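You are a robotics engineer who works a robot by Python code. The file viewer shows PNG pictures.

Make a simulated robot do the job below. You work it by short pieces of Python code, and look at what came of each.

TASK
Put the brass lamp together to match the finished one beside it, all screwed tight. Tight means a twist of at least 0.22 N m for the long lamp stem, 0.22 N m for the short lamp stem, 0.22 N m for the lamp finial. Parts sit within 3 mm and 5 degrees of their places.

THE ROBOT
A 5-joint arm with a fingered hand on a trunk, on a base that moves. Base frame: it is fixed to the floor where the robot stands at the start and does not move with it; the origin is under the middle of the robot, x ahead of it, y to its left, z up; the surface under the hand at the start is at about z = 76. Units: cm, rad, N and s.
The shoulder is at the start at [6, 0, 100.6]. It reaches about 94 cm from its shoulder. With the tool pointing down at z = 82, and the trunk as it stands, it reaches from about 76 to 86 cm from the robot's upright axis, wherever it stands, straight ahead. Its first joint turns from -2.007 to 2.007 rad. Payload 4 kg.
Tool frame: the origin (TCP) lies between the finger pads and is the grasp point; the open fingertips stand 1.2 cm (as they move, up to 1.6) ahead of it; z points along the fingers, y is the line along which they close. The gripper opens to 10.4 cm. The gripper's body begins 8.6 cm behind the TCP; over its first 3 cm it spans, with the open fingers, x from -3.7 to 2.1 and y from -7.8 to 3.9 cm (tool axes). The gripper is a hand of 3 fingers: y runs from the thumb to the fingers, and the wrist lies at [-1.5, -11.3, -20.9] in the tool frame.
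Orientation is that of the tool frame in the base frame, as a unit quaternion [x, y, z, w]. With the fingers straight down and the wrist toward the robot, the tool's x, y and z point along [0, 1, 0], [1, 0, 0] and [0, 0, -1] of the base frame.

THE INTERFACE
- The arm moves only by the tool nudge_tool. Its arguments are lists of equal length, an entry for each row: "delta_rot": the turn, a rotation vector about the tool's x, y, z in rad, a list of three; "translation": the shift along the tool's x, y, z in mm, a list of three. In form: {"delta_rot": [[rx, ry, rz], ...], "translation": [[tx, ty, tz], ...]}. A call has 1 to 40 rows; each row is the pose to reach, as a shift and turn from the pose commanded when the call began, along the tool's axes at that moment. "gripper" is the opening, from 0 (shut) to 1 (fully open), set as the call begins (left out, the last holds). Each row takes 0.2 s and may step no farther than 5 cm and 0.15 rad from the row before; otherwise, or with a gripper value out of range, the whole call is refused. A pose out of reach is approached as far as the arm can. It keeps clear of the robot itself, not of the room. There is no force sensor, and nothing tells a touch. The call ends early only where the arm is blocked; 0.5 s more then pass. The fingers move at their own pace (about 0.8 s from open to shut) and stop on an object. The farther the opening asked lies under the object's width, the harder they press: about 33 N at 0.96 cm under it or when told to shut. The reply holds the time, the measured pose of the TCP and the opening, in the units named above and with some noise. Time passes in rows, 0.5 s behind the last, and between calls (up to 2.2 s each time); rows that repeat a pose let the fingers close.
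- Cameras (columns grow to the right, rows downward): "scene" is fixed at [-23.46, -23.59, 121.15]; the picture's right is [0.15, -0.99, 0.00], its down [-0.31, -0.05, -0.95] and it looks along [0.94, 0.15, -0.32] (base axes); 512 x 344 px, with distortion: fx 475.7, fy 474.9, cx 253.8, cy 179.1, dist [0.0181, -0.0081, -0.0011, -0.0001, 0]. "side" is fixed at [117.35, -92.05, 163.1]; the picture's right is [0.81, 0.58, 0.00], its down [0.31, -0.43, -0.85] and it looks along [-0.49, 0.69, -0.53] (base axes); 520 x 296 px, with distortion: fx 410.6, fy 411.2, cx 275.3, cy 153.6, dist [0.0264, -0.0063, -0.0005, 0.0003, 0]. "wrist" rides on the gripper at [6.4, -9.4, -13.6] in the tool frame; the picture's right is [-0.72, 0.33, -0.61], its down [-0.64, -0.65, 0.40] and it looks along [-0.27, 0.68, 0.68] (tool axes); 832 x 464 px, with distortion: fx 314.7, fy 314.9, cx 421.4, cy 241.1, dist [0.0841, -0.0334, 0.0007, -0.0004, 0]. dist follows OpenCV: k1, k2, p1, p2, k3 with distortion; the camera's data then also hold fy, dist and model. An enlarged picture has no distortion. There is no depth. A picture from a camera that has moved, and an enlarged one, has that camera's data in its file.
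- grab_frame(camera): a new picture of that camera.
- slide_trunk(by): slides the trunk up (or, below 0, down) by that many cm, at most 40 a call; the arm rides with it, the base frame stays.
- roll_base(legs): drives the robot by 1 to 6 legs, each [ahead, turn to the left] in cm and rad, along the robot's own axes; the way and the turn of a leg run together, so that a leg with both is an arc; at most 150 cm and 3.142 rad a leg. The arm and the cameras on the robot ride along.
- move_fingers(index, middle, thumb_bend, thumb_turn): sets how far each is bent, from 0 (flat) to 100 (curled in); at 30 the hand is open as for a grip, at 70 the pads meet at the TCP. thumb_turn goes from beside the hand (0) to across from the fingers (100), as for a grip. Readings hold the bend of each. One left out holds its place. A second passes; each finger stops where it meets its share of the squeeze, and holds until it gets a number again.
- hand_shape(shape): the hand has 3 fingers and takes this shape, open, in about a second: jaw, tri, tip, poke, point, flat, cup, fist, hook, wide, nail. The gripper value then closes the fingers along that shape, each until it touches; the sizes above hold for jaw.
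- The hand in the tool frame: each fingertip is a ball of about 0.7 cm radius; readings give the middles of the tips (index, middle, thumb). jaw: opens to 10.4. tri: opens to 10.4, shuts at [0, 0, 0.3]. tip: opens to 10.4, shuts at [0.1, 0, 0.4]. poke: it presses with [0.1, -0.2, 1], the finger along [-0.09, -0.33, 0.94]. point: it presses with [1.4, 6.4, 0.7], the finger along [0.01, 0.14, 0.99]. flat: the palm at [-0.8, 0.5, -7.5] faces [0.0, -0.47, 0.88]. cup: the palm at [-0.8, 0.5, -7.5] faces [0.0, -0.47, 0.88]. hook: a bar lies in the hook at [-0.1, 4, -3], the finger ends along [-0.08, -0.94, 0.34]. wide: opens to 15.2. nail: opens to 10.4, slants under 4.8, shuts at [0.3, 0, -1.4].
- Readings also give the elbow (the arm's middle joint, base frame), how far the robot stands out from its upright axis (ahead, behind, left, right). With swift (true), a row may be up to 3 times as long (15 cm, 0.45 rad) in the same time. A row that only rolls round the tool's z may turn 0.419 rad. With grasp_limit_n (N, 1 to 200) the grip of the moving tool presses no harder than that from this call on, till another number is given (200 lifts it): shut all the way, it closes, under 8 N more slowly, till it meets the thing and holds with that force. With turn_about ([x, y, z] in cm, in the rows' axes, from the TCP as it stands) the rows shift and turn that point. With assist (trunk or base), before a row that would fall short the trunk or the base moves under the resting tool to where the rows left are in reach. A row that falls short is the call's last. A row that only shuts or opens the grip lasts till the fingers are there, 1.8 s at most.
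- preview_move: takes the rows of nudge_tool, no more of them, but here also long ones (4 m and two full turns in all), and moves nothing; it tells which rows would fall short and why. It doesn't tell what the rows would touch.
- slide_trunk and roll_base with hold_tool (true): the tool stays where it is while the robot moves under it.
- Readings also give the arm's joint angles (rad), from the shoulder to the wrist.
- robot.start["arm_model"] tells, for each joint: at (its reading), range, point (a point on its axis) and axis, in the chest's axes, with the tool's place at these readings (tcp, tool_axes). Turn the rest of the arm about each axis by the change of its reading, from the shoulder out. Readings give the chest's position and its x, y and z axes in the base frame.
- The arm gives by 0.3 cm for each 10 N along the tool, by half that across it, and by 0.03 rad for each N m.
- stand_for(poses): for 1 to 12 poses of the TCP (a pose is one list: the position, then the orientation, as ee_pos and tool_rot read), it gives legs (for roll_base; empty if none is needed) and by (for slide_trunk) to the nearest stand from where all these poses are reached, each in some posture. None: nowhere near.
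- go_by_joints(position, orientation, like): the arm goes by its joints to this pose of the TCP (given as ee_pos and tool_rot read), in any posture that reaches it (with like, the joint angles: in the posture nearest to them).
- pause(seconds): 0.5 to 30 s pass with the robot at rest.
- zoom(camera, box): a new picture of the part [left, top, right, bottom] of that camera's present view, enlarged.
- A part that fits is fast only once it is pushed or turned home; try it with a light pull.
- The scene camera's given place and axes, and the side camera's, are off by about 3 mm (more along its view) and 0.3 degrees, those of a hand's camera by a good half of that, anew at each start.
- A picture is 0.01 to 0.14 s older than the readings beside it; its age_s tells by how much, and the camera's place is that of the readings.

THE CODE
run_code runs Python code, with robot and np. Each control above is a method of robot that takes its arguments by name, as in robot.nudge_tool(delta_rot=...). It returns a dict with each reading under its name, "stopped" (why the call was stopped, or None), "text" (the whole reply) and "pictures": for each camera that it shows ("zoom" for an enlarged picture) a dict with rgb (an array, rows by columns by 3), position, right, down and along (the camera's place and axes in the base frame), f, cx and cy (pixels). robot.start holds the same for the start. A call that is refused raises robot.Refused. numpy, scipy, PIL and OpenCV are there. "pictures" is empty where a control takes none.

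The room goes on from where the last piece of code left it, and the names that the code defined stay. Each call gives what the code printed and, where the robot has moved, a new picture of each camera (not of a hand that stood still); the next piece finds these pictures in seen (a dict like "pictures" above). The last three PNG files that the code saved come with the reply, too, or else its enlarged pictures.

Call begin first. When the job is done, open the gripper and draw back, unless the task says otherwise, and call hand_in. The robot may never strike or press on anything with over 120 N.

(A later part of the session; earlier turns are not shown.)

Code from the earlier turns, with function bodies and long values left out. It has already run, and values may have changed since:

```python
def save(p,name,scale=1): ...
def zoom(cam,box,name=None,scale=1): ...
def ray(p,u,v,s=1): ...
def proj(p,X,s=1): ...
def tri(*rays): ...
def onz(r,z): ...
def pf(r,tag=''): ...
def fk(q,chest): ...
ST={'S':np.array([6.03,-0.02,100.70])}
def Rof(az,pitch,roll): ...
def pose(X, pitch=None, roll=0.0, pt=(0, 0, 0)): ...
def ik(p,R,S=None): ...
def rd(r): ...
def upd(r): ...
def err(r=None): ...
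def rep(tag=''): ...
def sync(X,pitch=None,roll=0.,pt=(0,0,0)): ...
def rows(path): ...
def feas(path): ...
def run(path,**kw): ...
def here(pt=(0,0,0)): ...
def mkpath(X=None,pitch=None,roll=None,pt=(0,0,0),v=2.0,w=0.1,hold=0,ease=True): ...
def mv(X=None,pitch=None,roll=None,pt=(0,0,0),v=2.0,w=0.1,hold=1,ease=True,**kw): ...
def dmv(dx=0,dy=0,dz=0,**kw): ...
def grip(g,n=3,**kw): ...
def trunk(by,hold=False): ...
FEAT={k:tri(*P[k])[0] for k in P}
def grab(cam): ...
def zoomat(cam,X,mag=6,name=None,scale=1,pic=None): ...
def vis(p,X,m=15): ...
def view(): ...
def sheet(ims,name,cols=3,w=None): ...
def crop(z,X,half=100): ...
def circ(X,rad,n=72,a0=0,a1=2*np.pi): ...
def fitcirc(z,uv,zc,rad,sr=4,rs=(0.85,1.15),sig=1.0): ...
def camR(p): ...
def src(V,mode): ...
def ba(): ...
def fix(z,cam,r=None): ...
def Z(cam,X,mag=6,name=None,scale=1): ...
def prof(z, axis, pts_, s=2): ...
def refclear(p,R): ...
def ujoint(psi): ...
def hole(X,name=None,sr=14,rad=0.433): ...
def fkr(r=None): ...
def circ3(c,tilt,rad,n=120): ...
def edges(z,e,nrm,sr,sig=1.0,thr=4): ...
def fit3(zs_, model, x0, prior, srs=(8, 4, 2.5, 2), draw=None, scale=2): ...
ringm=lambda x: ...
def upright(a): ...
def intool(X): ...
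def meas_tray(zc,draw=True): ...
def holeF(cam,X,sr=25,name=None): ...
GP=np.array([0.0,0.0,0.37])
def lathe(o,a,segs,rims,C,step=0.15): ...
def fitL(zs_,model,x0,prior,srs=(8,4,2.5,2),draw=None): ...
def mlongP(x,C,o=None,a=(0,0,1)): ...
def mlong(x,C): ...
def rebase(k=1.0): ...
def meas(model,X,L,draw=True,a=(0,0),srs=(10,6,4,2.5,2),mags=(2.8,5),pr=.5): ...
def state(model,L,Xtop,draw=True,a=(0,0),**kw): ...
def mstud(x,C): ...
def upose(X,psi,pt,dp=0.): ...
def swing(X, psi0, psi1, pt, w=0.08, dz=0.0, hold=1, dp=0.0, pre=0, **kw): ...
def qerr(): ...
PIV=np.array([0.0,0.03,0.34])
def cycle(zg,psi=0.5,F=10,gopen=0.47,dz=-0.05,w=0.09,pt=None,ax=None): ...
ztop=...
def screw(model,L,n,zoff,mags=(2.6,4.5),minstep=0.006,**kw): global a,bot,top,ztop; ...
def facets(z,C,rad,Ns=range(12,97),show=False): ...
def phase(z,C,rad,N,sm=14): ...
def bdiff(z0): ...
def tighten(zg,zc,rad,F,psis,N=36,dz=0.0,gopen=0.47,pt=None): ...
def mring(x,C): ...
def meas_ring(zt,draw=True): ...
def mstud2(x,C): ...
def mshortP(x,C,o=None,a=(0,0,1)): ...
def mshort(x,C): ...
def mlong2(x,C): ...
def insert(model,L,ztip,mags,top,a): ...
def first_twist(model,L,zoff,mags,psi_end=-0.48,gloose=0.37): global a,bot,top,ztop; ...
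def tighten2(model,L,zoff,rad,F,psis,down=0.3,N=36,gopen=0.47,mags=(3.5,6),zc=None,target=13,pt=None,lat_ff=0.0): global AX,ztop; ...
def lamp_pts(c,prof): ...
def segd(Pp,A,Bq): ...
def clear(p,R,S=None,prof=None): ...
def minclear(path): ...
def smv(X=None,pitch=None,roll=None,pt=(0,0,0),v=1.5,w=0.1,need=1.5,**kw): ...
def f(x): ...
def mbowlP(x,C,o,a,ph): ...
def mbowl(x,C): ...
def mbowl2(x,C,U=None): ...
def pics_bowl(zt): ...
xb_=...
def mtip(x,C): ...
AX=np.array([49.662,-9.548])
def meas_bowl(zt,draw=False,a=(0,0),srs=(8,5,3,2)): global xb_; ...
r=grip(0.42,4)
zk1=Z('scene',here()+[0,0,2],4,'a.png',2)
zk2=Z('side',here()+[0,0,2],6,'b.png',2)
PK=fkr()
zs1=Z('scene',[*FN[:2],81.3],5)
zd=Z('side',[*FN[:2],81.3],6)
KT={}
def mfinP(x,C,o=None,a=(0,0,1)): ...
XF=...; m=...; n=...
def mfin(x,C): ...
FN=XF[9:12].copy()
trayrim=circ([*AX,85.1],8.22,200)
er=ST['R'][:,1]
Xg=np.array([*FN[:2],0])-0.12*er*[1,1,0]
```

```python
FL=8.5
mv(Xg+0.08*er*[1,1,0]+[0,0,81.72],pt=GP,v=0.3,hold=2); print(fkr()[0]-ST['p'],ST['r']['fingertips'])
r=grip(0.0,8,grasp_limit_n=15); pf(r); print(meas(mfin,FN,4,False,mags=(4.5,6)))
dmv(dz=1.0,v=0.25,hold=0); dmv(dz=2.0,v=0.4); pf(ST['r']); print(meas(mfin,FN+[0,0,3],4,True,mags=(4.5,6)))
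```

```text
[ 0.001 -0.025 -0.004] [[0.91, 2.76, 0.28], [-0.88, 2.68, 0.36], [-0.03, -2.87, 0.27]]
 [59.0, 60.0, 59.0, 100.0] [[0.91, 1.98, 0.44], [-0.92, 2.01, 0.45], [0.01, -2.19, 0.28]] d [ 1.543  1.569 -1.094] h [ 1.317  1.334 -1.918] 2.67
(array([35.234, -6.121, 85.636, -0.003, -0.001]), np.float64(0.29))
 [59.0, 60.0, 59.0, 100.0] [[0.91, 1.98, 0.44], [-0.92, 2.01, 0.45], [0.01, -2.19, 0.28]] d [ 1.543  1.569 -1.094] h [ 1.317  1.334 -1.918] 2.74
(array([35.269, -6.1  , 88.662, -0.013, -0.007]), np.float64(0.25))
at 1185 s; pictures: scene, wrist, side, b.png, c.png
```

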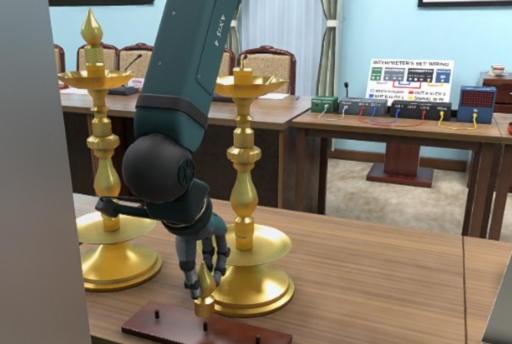

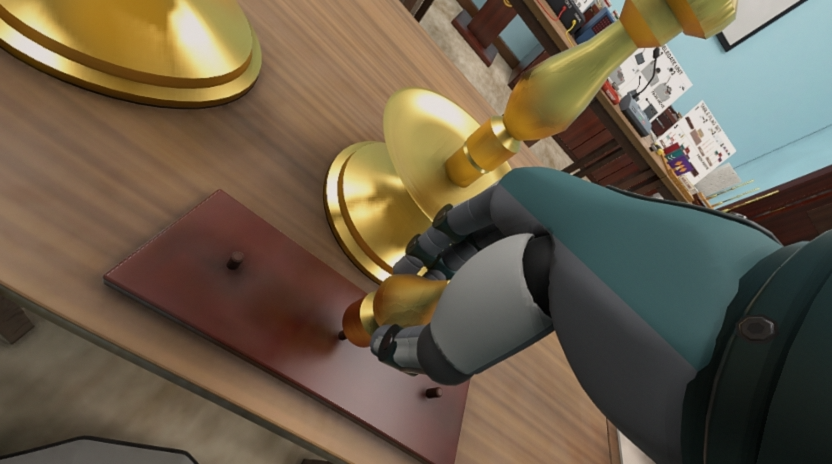

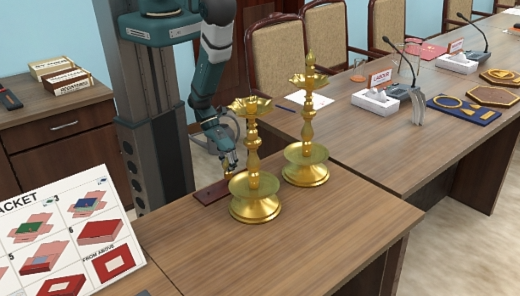

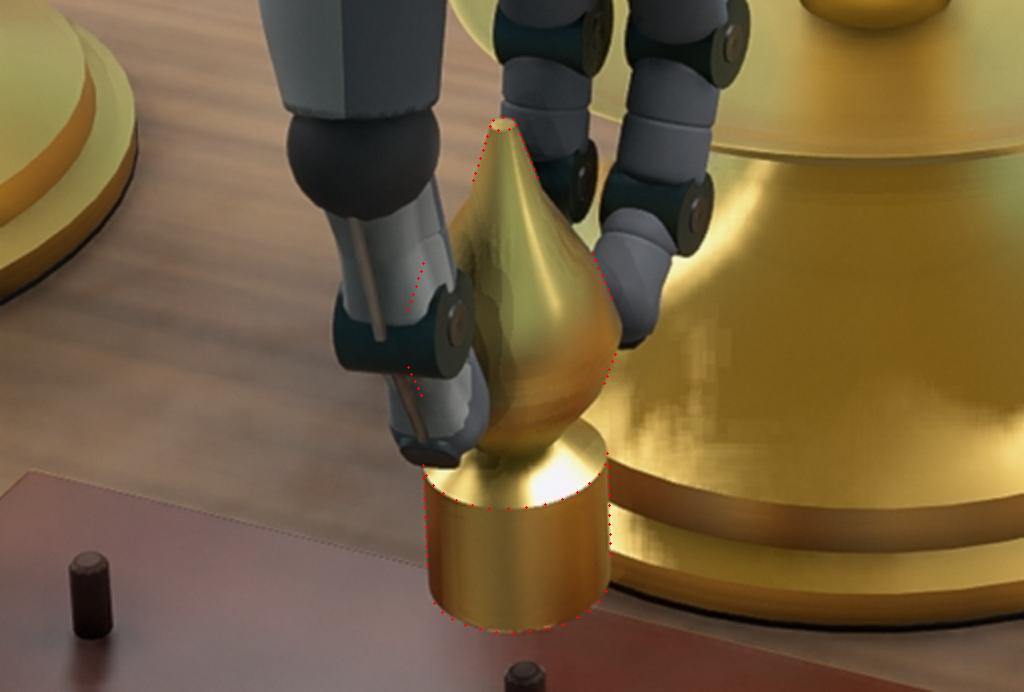

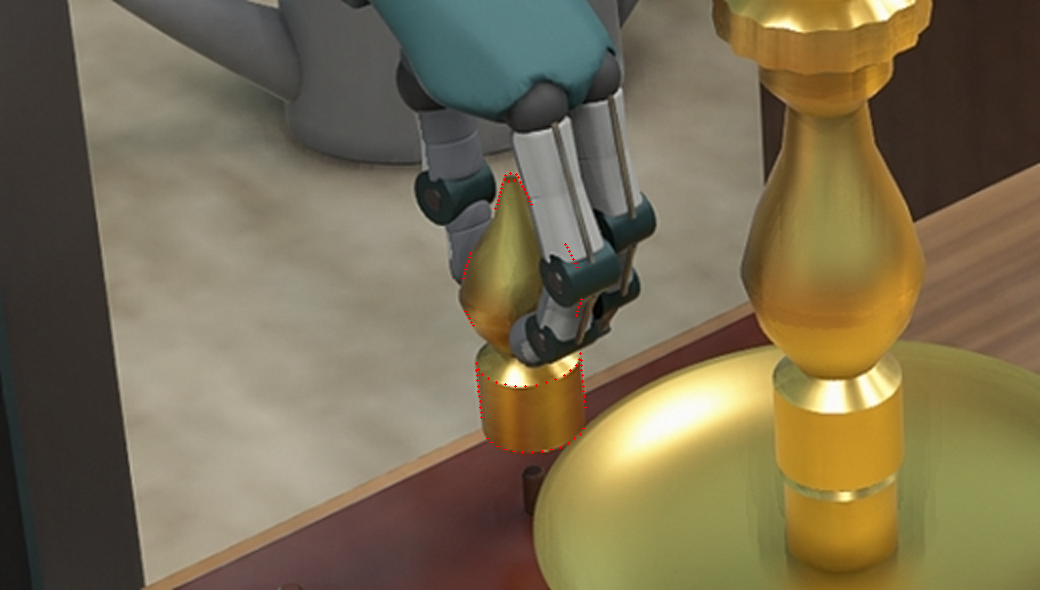

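```python
smv([35,-7,90],pt=GP,v=1.2,hold=0); smv([34.5,-12,92],pt=GP,hold=0); smv([35,-21,95],pt=GP,hold=0); smv([39,-25,104],pt=GP,hold=0); smv([44,-27,113],pt=GP,hold=0); smv([46,-25,123],pt=GP,hold=0)
smv([*AX,122],pt=GP,v=1.2,hold=3); rep(); pf(ST['r'])
def mtip2(x,C): return lathe(x[:3],[0,0,1],[(0.375,-1.05,0.375,-0.3,10)],[(0.3,0,np.pi,10)],C)
xt=fitL([Z('scene',[*AX,116],6),Z('side',[*AX,116],6)],mtip2,[*AX,115.86],[.2,.2,.2],srs=(4,2.5,2),draw=['a.png',None]); print(xt)
top,bot,a=state(mfin,FL,[*AX,125.9],mags=(4.5,6))
```

```text
clear ours fore 9.1
clear ours wrist 11.2
clear ours cam 10.1
clear ours cam 7.6
clear ours cam 8.0
clear ours wrist 13.7
clear ours wrist 16.4
 t 1203.3 pos [49.7, -9.48, 122.34] dp [ 0.038  0.068 -0.03 ] dr [ 0.002  0.001 -0.002] open 2.68 q [0.248, 0.274, 2.361, -0.138, 0.003] stop None
 [60.0, 60.0, 59.0, 100.0] [[0.91, 2.13, 0.4], [-0.92, 2.01, 0.45], [-0.02, -2.25, 0.26]] d [ 1.601  1.569 -1.146] h [ 1.46   1.334 -1.953] 2.68
(array([ 49.633,  -9.488, 115.866]), np.float64(0.2541070078505756), 45)
top [ 49.547  -9.646 125.994] tilt [-0.033 -0.012] bot [ 49.824  -9.547 117.499] off [0.162 0.001] fit 0.27
at 1203 s; pictures: scene, wrist, side, a.png, b.png, c.png
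```

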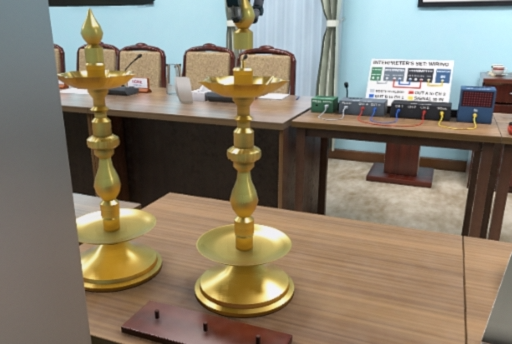

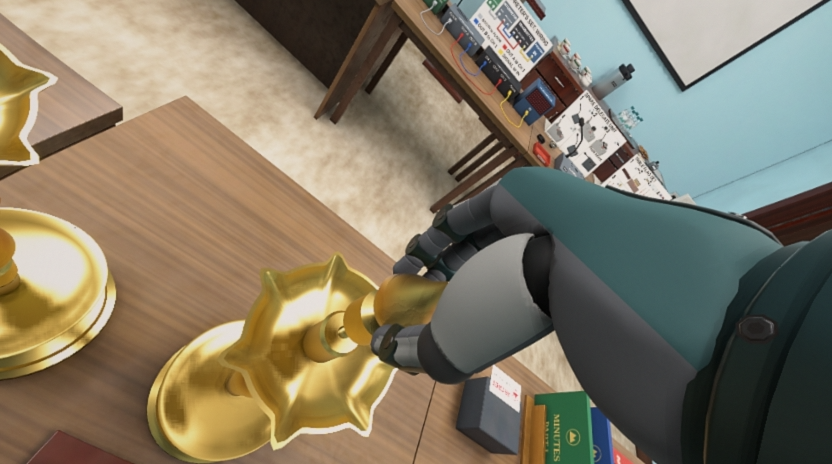

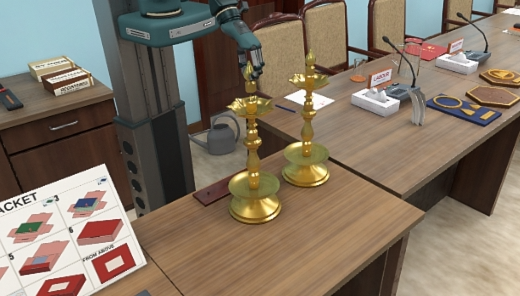

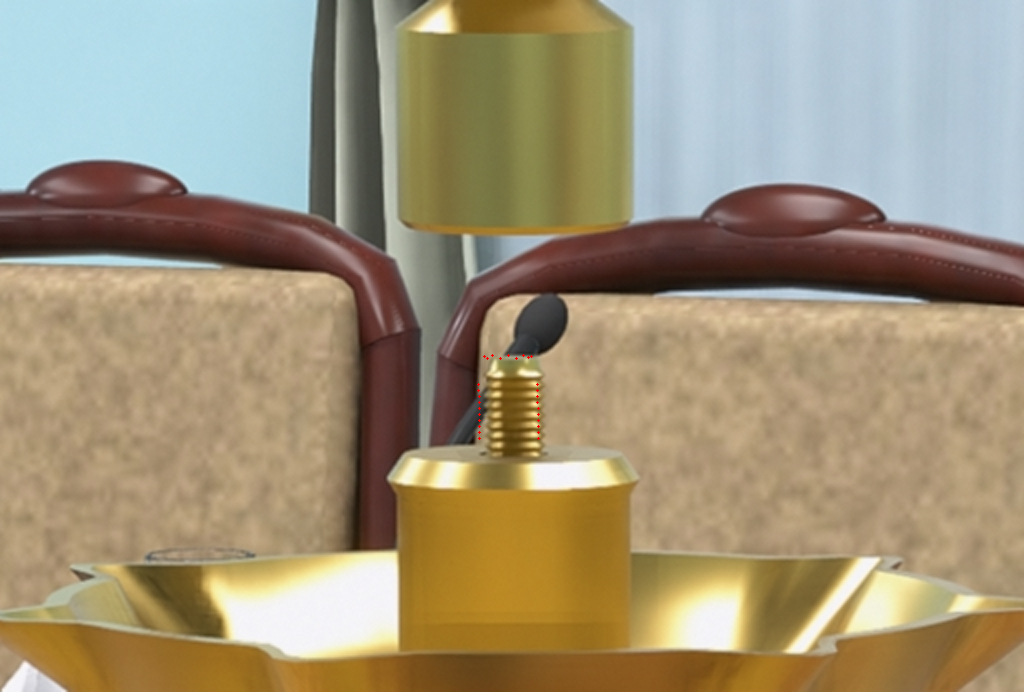

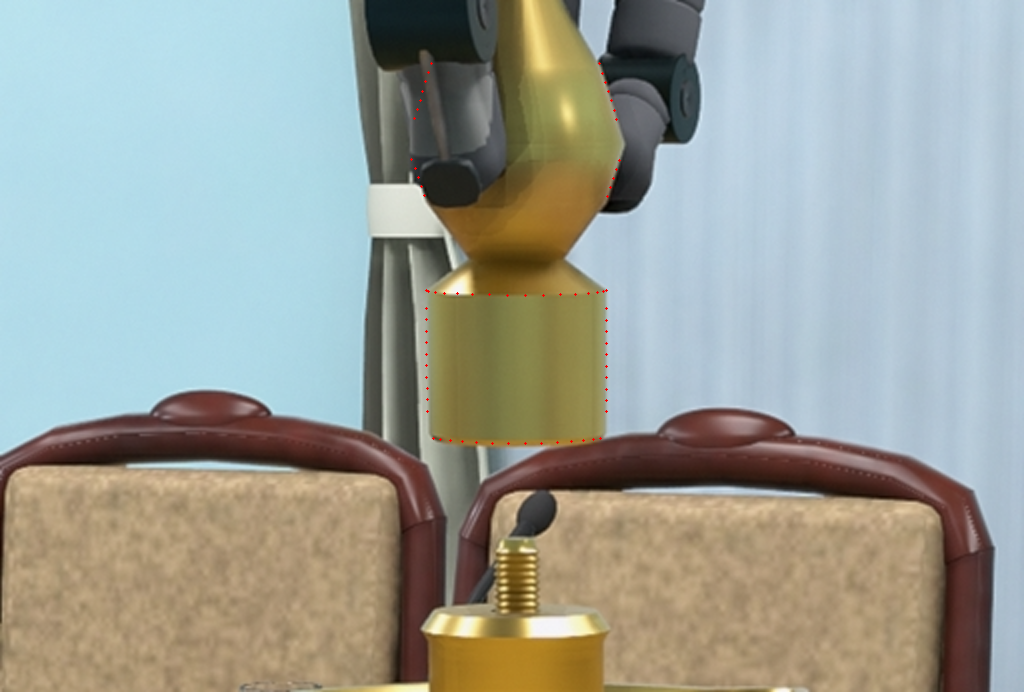

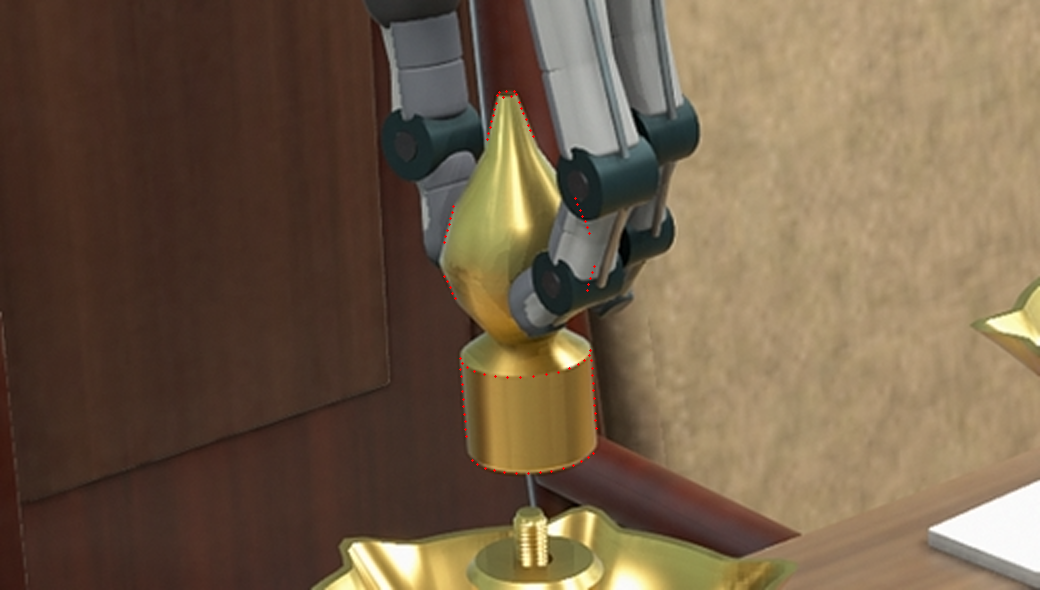

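```python
AX=np.array([49.662,-9.562]); FL=8.53
top,bot,a=insert(mfin,FL,115.87,(4.5,6),top,a)
Z('scene',[*AX,117],6,'a.png',2); Z('side',[*AX,117],6,'b.png',2);
```

```text
top [ 49.756  -9.548 124.832] tilt [-0.008  0.005] bot [ 49.822  -9.587 116.302] off [ 0.16  -0.025] fit 0.25
top [ 49.595  -9.574 124.858] tilt [-0.007  0.006] bot [ 49.656  -9.623 116.328] off [-0.006 -0.061] fit 0.24
top [ 49.601  -9.573 124.849] tilt [-0.007  0.006] bot [ 49.663  -9.621 116.32 ] off [ 0.001 -0.059] fit 0.24
top [ 49.696  -9.551 124.396] tilt [-0.006  0.004] bot [ 49.744  -9.585 115.866] off [ 0.082 -0.023] fit 0.25
  aim 115.87 fk-cmd [0.055 0.049 0.04 ]
top [ 49.633  -9.562 124.128] tilt [-0.006  0.004] bot [ 49.685  -9.599 115.598] off [ 0.023 -0.037] fit 0.26
  aim 115.62 fk-cmd [-0.055  0.03  -0.015]
top [ 49.635  -9.55  123.895] tilt [-0.006  0.004] bot [ 49.688  -9.583 115.366] off [ 0.026 -0.021] fit 0.25
  aim 115.37 fk-cmd [-0.05   0.029 -0.002]
top [ 49.708  -9.589 123.679] tilt [ 0.003 -0.005] bot [ 49.686  -9.547 115.149] off [0.024 0.015] fit 0.25
  aim 115.12 fk-cmd [0.002 0.016 0.109]
top [ 49.711  -9.587 123.68 ] tilt [ 0.003 -0.005] bot [ 49.688  -9.547 115.15 ] off [0.026 0.015] fit 0.25
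  aim 114.92 fk-cmd [0.034 0.054 0.185]
lag
at 1213 s; pictures: scene, wrist, side, a.png, b.png
```

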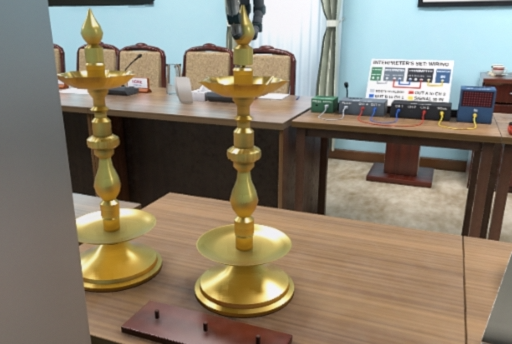

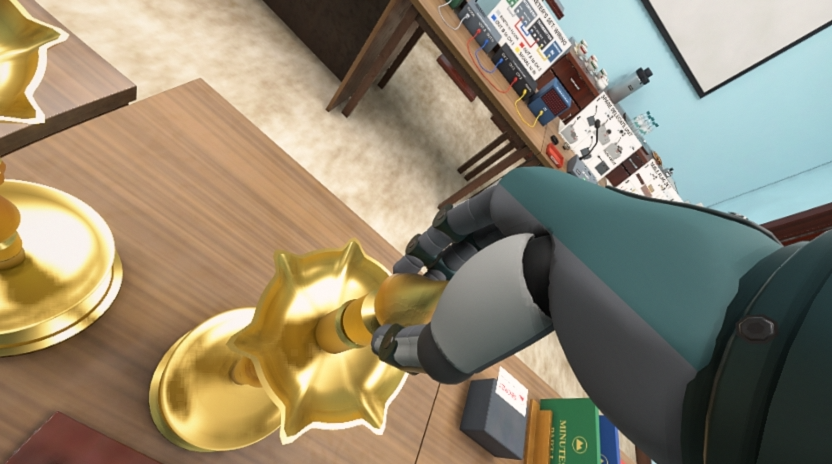

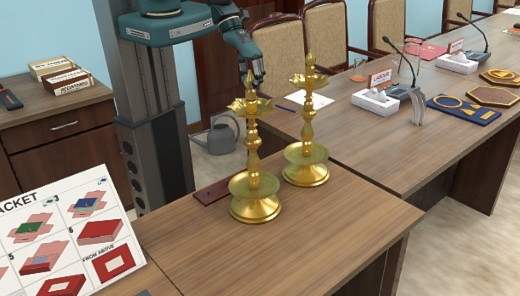

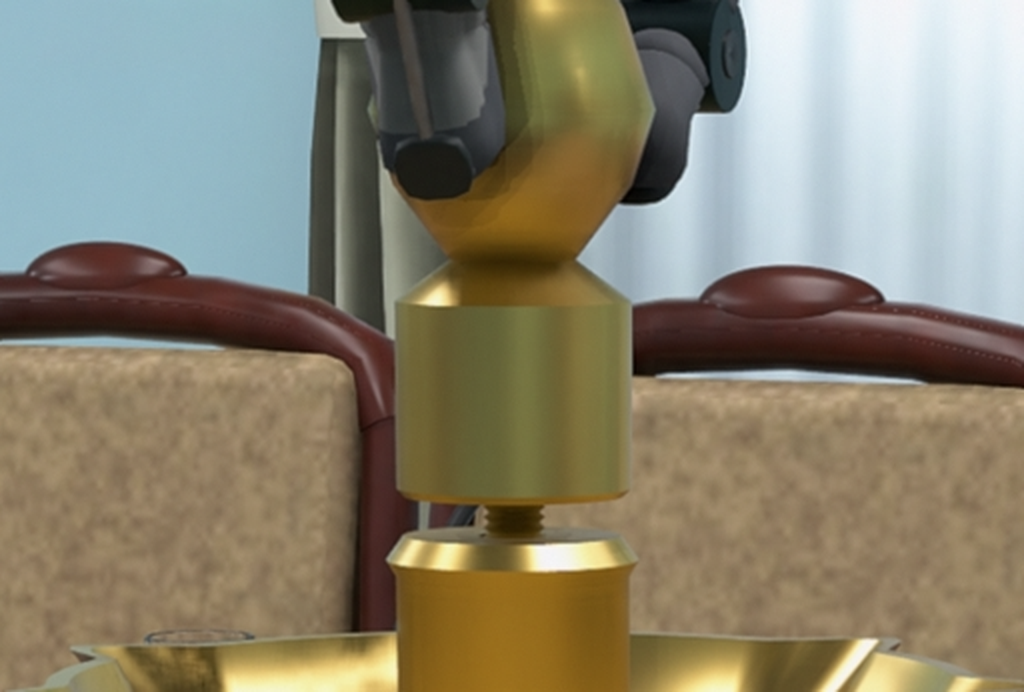

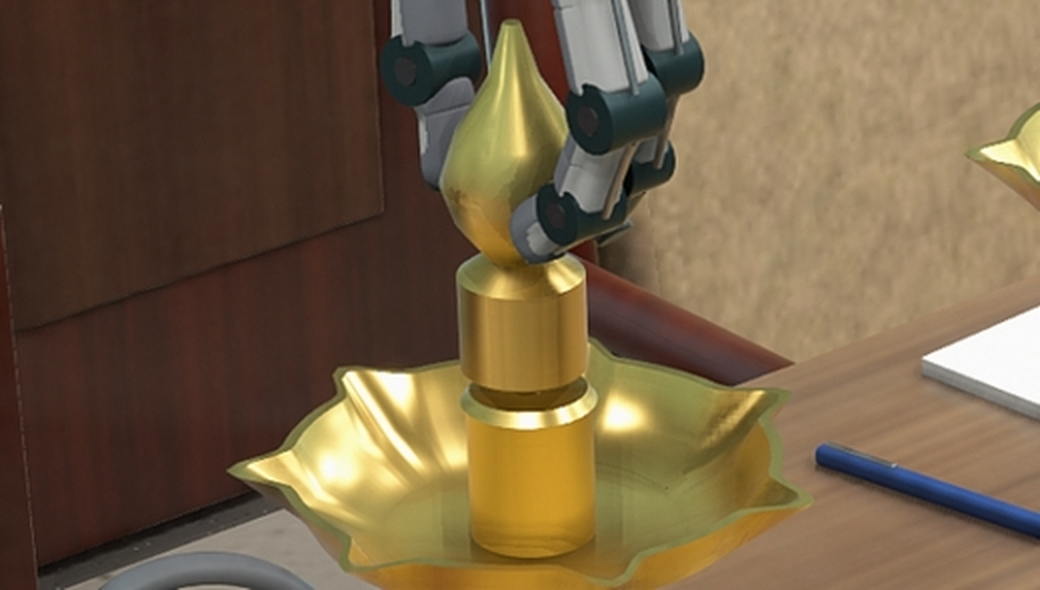

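```python
AX=np.array([49.69,-9.565])
first_twist(mfin,FL,3.86,(4.5,6),psi_end=-0.45,gloose=0.39)
if np.linalg.norm(top[:2]-AX)<0.2:
    grip(0.49,2); screw(mfin,FL,5,3.82,mags=(4.5,6),F=8,gopen=0.49)
Z('scene',[*AX,119],4,'a.png',2);
```

```text
[-0.164  0.144  0.087] [ 49.667  -9.623 119.635] 0.028515139450332905 0.026630807470818797
[0.349 0.212 1.288 1.625 0.192]
top [ 49.646  -9.588 123.676] tilt [-0.009 -0.005] bot [ 49.72   -9.542 115.147] off [0.03  0.023] fit 0.34
 [54.0, 54.0, 54.0, 100.0] [[0.84, 2.74, 0.45], [-0.88, 2.74, 0.44], [-0.01, -2.75, 0.33]] d [ 2.008  2.    -1.391] h [ 1.918  1.924 -2.395] 4.08
top [ 49.61   -9.604 123.663] tilt [-0.013 -0.007] bot [ 49.718  -9.543 115.134] off [0.028 0.022] fit 0.34
z 123.653 d 0.010 xy [ 0.013 -0.005] tilt [ 0.    -0.003] q [-1.023 -4.464  3.202  3.563 -2.735] 2.91
z 123.626 d 0.027 xy [0.057 0.002] tilt [ 0.006 -0.002] q [-1.023 -4.812 -2.774 12.888  2.265] 2.96
z 123.609 d 0.017 xy [0.038 0.002] tilt [ 0.006 -0.002] q [ 0.977 -1.739  1.291  2.75   0.265] 2.97
z 123.587 d 0.022 xy [ 0.014 -0.003] tilt [ 0.003 -0.003] q [-1.023 -1.323  1.332  0.293 -1.735] 2.93
z 123.568 d 0.019 xy [0.035 0.   ] tilt [ 0.005 -0.003] q [-1.023 -3.104  1.387  2.019  0.265] 2.82
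at 1269 s; pictures: scene, wrist, side, b.png, c.png, a.png
```

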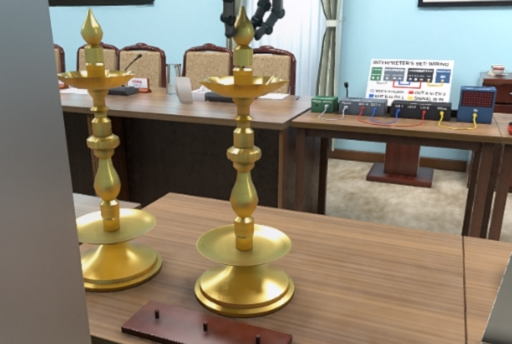

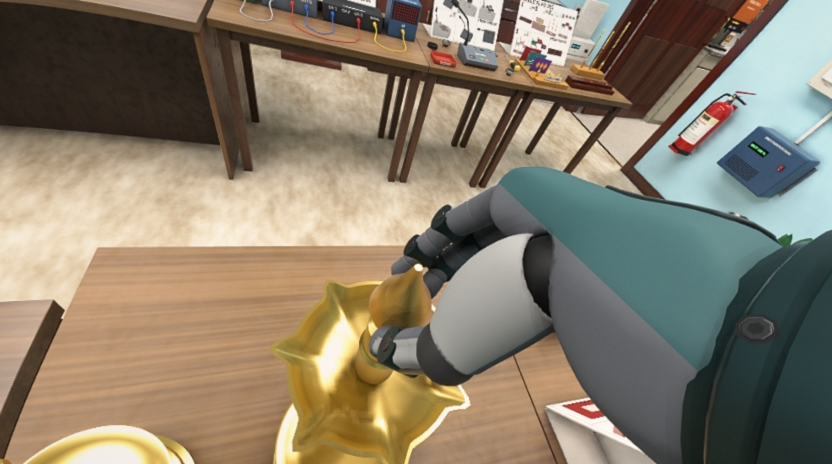

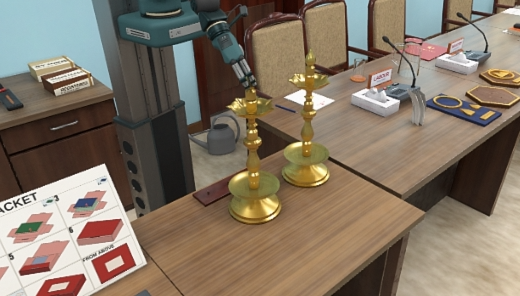

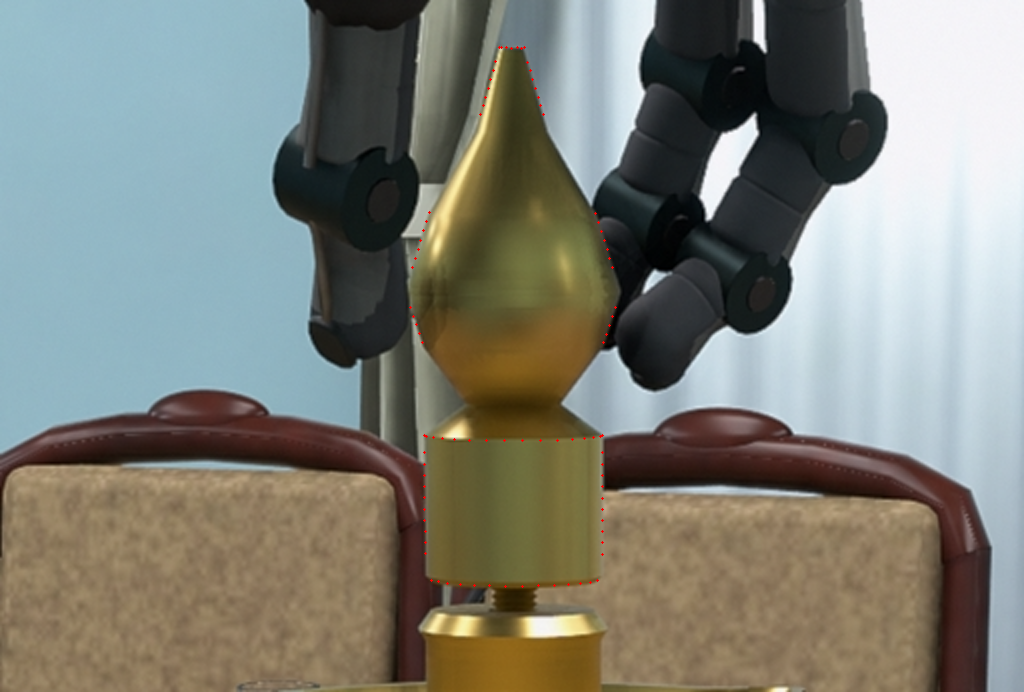

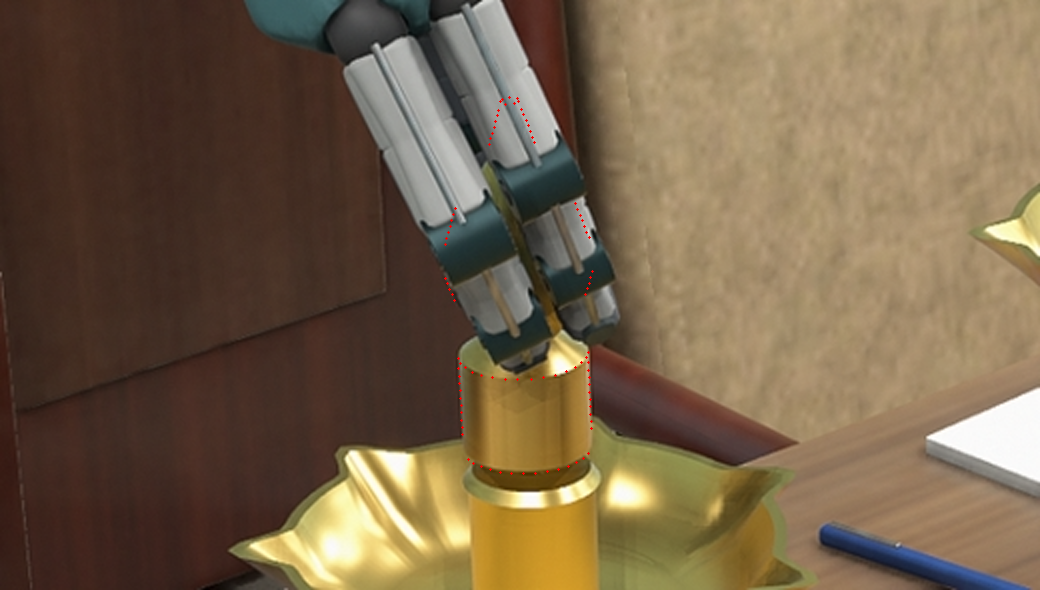

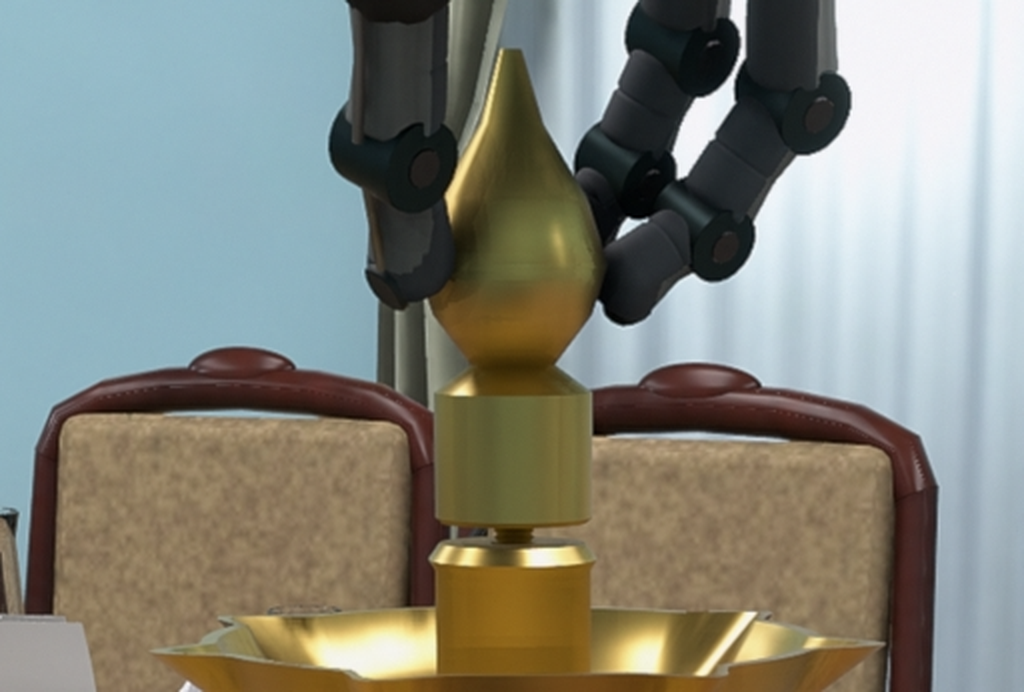

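```python
screw(mfin,FL,27,3.82,mags=(4.5,6),F=8,gopen=0.49)
Z('scene',[*AX,117],5,'a.png',2);
```

```text
z 123.546 d 0.023 xy [0.03  0.001] tilt [ 0.005 -0.002] q [-1.023 -3.753 -0.567  9.622  2.265] 2.86
z 123.531 d 0.015 xy [ 0.027 -0.007] tilt [ 0.004 -0.002] q [-1.023 -1.539 -0.511  5.351  0.265] 2.83
z 123.514 d 0.017 xy [-0.    -0.011] tilt [ 0.001 -0.004] q [-1.023 -2.05  -2.474  7.825 -1.735] 2.92
z 123.494 d 0.021 xy [ 0.038 -0.004] tilt [ 0.005 -0.003] q [ 0.977 -5.164  1.908  8.558  0.265] 3.05
z 123.473 d 0.020 xy [0.02  0.005] tilt [ 0.003 -0.002] q [-1.023 -5.183 -0.091  7.575  0.265] 2.95
z 123.450 d 0.024 xy [0.034 0.011] tilt [ 0.005 -0.002] q [-1.023 -5.191  1.91   1.582  2.265] 2.88
z 123.434 d 0.016 xy [ 0.018 -0.01 ] tilt [ 0.004 -0.004] q [-1.023 -2.669  3.947 -0.976  2.265] 2.76
z 123.405 d 0.028 xy [0.047 0.008] tilt [ 0.005 -0.002] q [ 0.977 -3.569  4.017 -0.146  2.265] 2.78
z 123.385 d 0.021 xy [0.035 0.005] tilt [ 0.004 -0.003] q [-1.023 -9.21   2.067 10.445 -2.735] 3.02
z 123.367 d 0.018 xy [0.029 0.004] tilt [ 0.005 -0.003] q [-1.023 -2.933  0.124  4.111  2.265] 2.91
z 123.351 d 0.016 xy [ 0.014 -0.   ] tilt [ 0.003 -0.003] q [-2.023 -1.551  2.173 -0.32  -2.735] 2.9
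z 123.333 d 0.018 xy [ 0.019 -0.003] tilt [ 0.004 -0.003] q [-1.023 -2.121  2.219  2.204  0.265] 2.74
z 123.312 d 0.021 xy [0.032 0.005] tilt [ 0.006 -0.003] q [-1.023  0.266  0.268  0.768 -1.735] 2.53
z 123.287 d 0.025 xy [ 0.025 -0.001] tilt [ 0.006 -0.003] q [-1.023 -3.471  0.328  5.445  0.265] 2.75
z 123.271 d 0.016 xy [ 0.022 -0.004] tilt [ 0.004 -0.003] q [ 0.977 -1.329  0.398  2.233  2.265] 2.66
z 123.246 d 0.026 xy [0.028 0.001] tilt [ 0.006 -0.003] q [ 0.977 -4.89   2.444  4.748 -1.735] 2.92
z 123.224 d 0.022 xy [ 0.019 -0.001] tilt [ 0.005 -0.003] q [ 0.977 -0.783  5.518 -8.433 -2.735] 2.71
z 123.207 d 0.017 xy [0.017 0.002] tilt [ 0.004 -0.003] q [-1.023 -3.554  0.582  8.273  0.265] 2.65
z 123.190 d 0.017 xy [ 0.012 -0.006] tilt [ 0.004 -0.003] q [ 0.977 -0.133  0.631 -0.196 -1.735] 2.73
z 123.168 d 0.022 xy [ 0.016 -0.   ] tilt [ 0.005 -0.003] q [-1.023 -0.735  4.682 -4.645  2.265] 3.12
z 123.161 d 0.008 xy [-0.025 -0.01 ] tilt [-0.001 -0.004] q [-1.023 -1.493  2.747 -1.951  2.265] 2.83
z 123.158 d 0.002 xy [-0.002 -0.004] tilt [ 0.002 -0.003] q [-2.023 -1.764  4.77  -1.704 -1.735] 3.07
z 123.160 d -0.001 xy [-0.094 -0.028] tilt [-0.009 -0.007] q [-4.023 -1.849  4.777 -0.626  4.265] 2.84
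stalled
at 1501 s; pictures: scene, wrist, side, a.png
```

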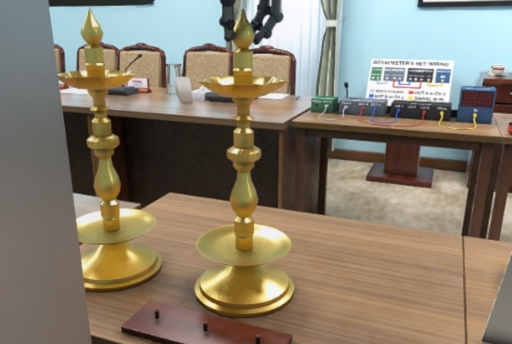

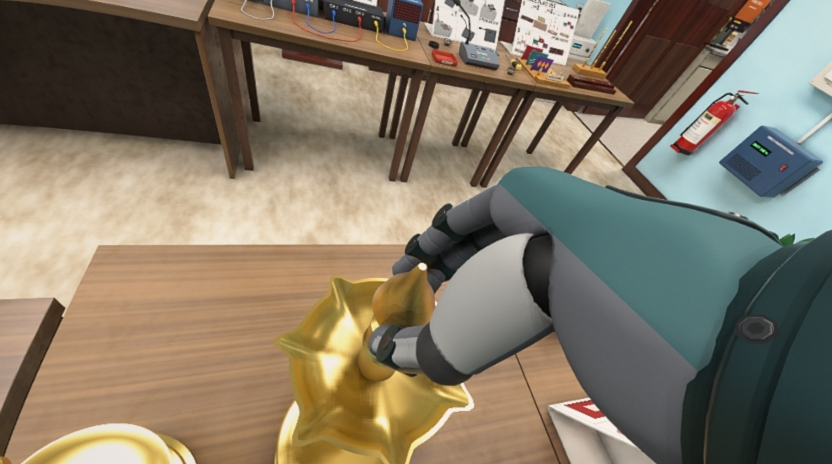

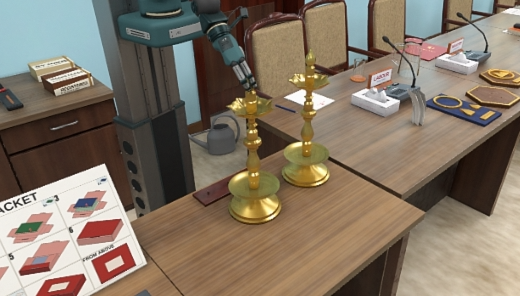

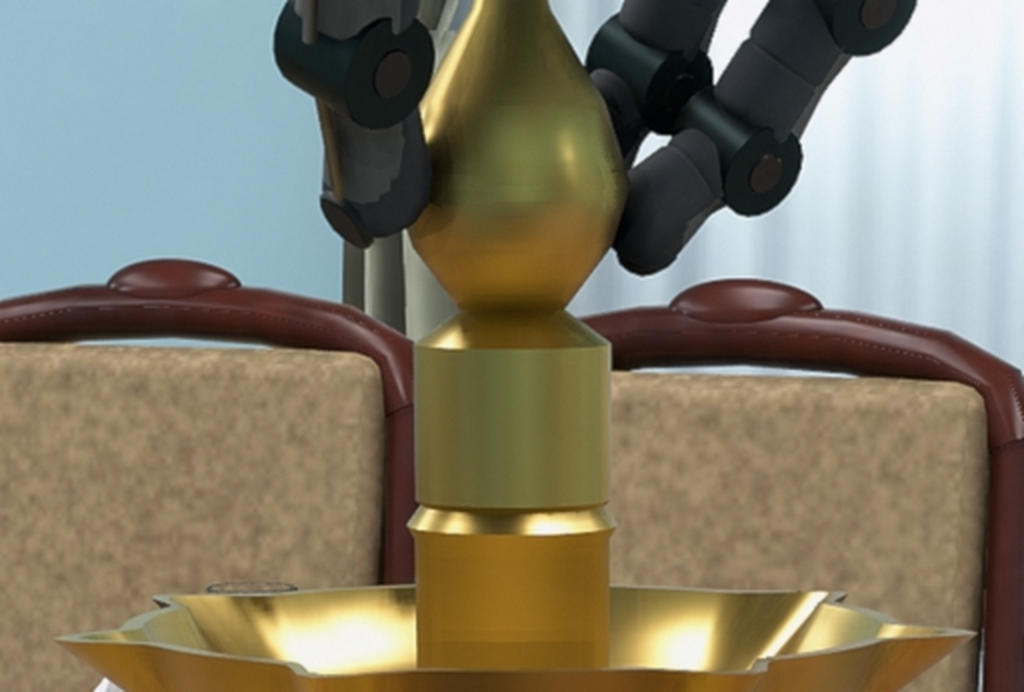

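```python
grip(0.52,3); swing([*AX,ztop-3.7],ST['psi'],0.3,PIV,w=0.12,hold=2)
zw=Z('wrist',[*AX,ztop-5],5,'a.png'); 
print(facets(zw,[*AX,ztop-6.12],1.506)); print(facets(zw,[*AX,ztop-3.82],1.79))
bot,a=meas_bowl(114.62); print(xb_[5]+2*np.pi/7)
print(meas(mfin,[*AX,ztop],4.6,True,srs=(5,3,2),mags=(4.5,6)))
save(zw,'a.png')
```

```text
([(36, np.float64(9.3), np.float64(3.49)), (37, np.float64(4.6), np.float64(-2.65)), (35, np.float64(4.6), np.float64(0.01)), (16, np.float64(3.9), np.float64(-7.56))], 439)
([(29, np.float64(13.7), np.float64(0.12)), (19, np.float64(11.5), np.float64(-1.32)), (23, np.float64(11.1), np.float64(-7.14)), (18, np.float64(10.8), np.float64(6.55))], 297)
fit [ 49.715  -9.502 114.641  -0.     -0.003  -0.663   0.081   0.127  -0.026] 0.27 bot [ 49.715  -9.492 110.691] off [0.025 0.073]
0.23455122899032932
(array([ 49.679,  -9.579, 123.18 ,   0.002,  -0.006]), np.float64(0.27))
at 1505 s; pictures: scene, wrist, side, b.png, c.png, a.png
```

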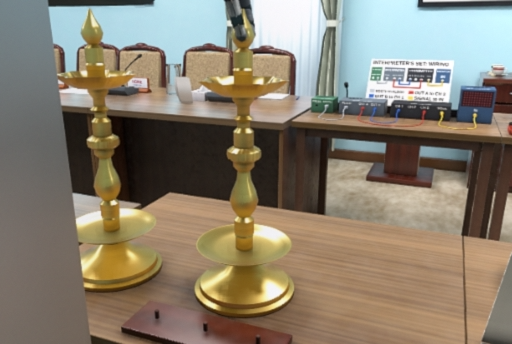

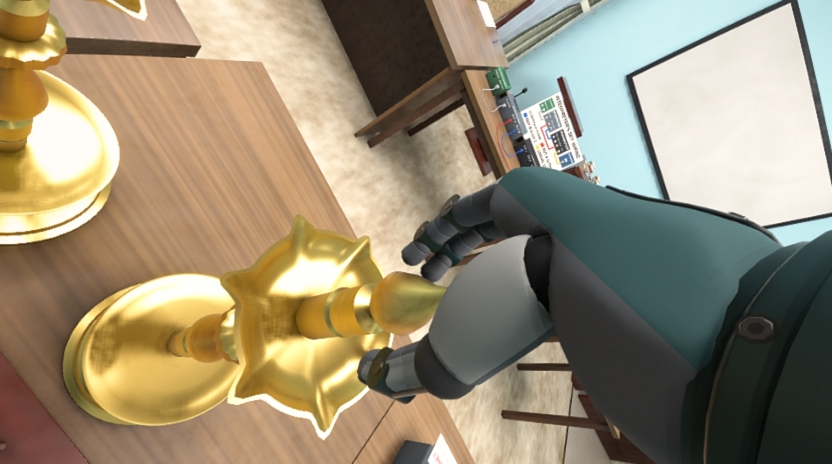

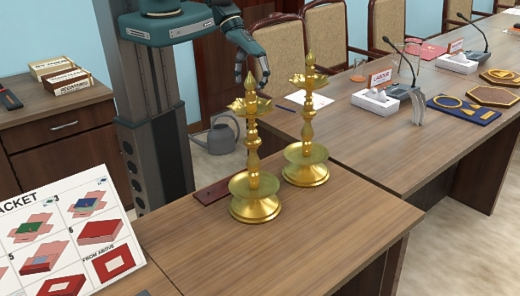

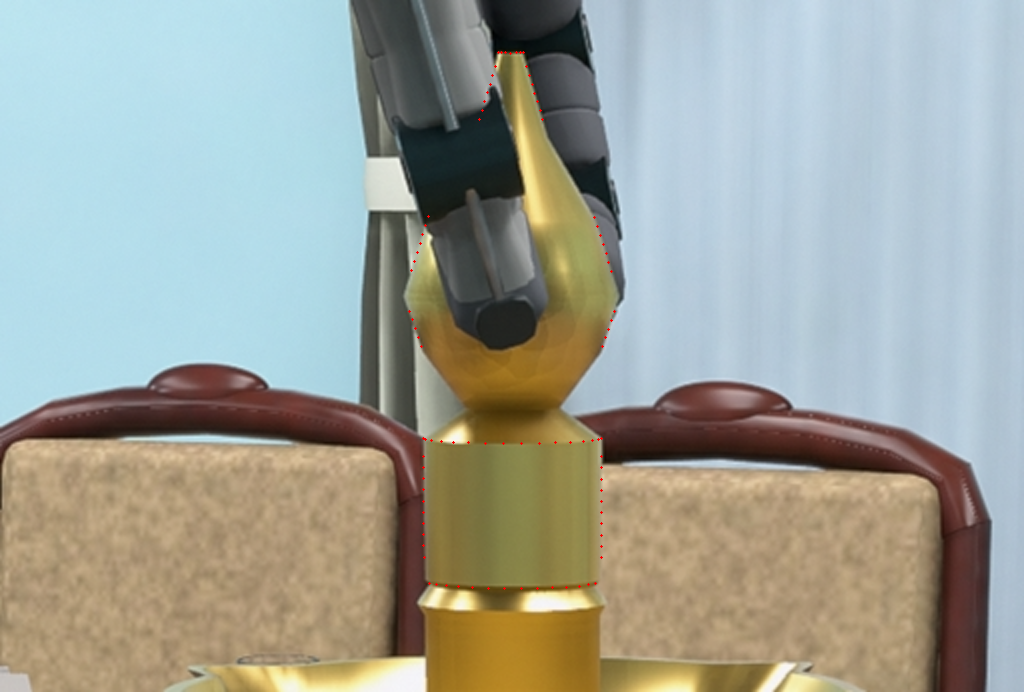

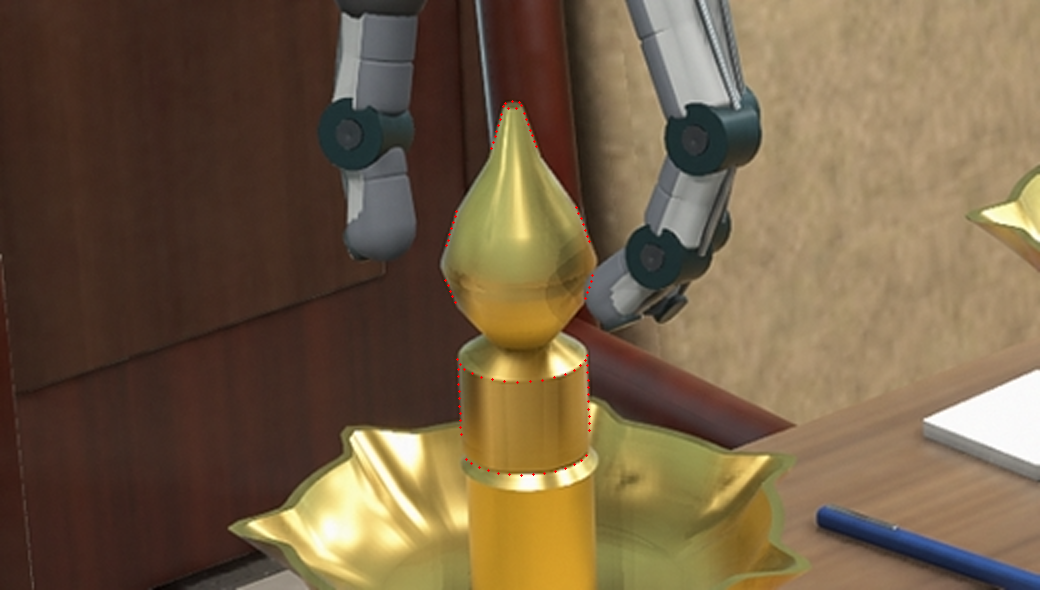

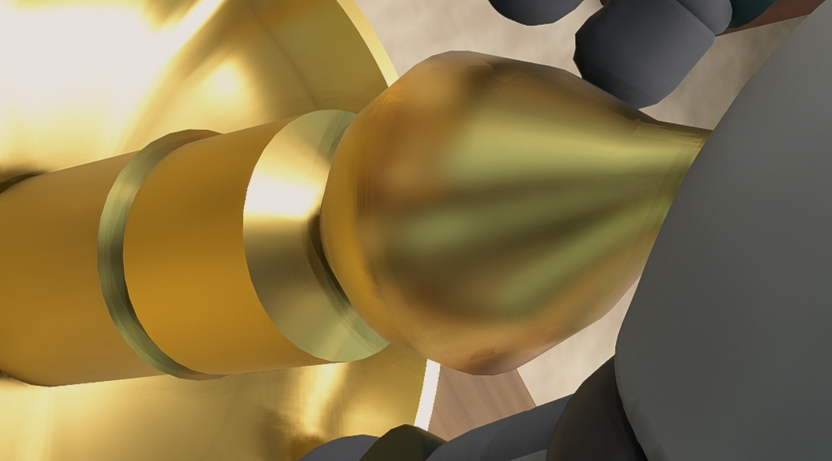

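```python
ztop=123.17; AX=np.array([49.69,-9.565])
o=tighten2(mfin,FL,3.66,1.506,20,np.arange(0.38,-0.3,-0.06),down=0.3,gopen=0.52,mags=(4.5,6),zc=ztop-6.12,target=16,lat_ff=0.015)
```

```text
open [ 49.675  -9.571 123.187] (3.51, 9.9) [ 1.574 -2.019  3.826 -2.142  0.125] [-0.125 -0.037  0.014]
shut stem (3.52, 9.3) top [ 0.004 -0.003 -0.024] base 2.65 q [ 1.6 -8.1  4.1  0.6  0.1] dp [ 0.057 -0.012  0.228] lat 0.00 2.78
psi 0.32 stem (3.6, 9.0) top [ 0.012 -0.002 -0.023] base 34.81 q [-0.4 -6.9  2.7  1.5 -2. ] dp [0.1   0.062 0.205] lat 0.00 2.73
lamp moves
open stem (3.47, 9.4) top [ 0.006 -0.003 -0.006] base 34.76 q [-0.4 -1.9  2.7 -1.5  2. ] dp [0.06  0.086 0.018] lat 0.00 5.32
at 1513 s; pictures: scene, wrist, side, 1835_zoom.png, 1837_zoom.png, 1839_zoom.png
```

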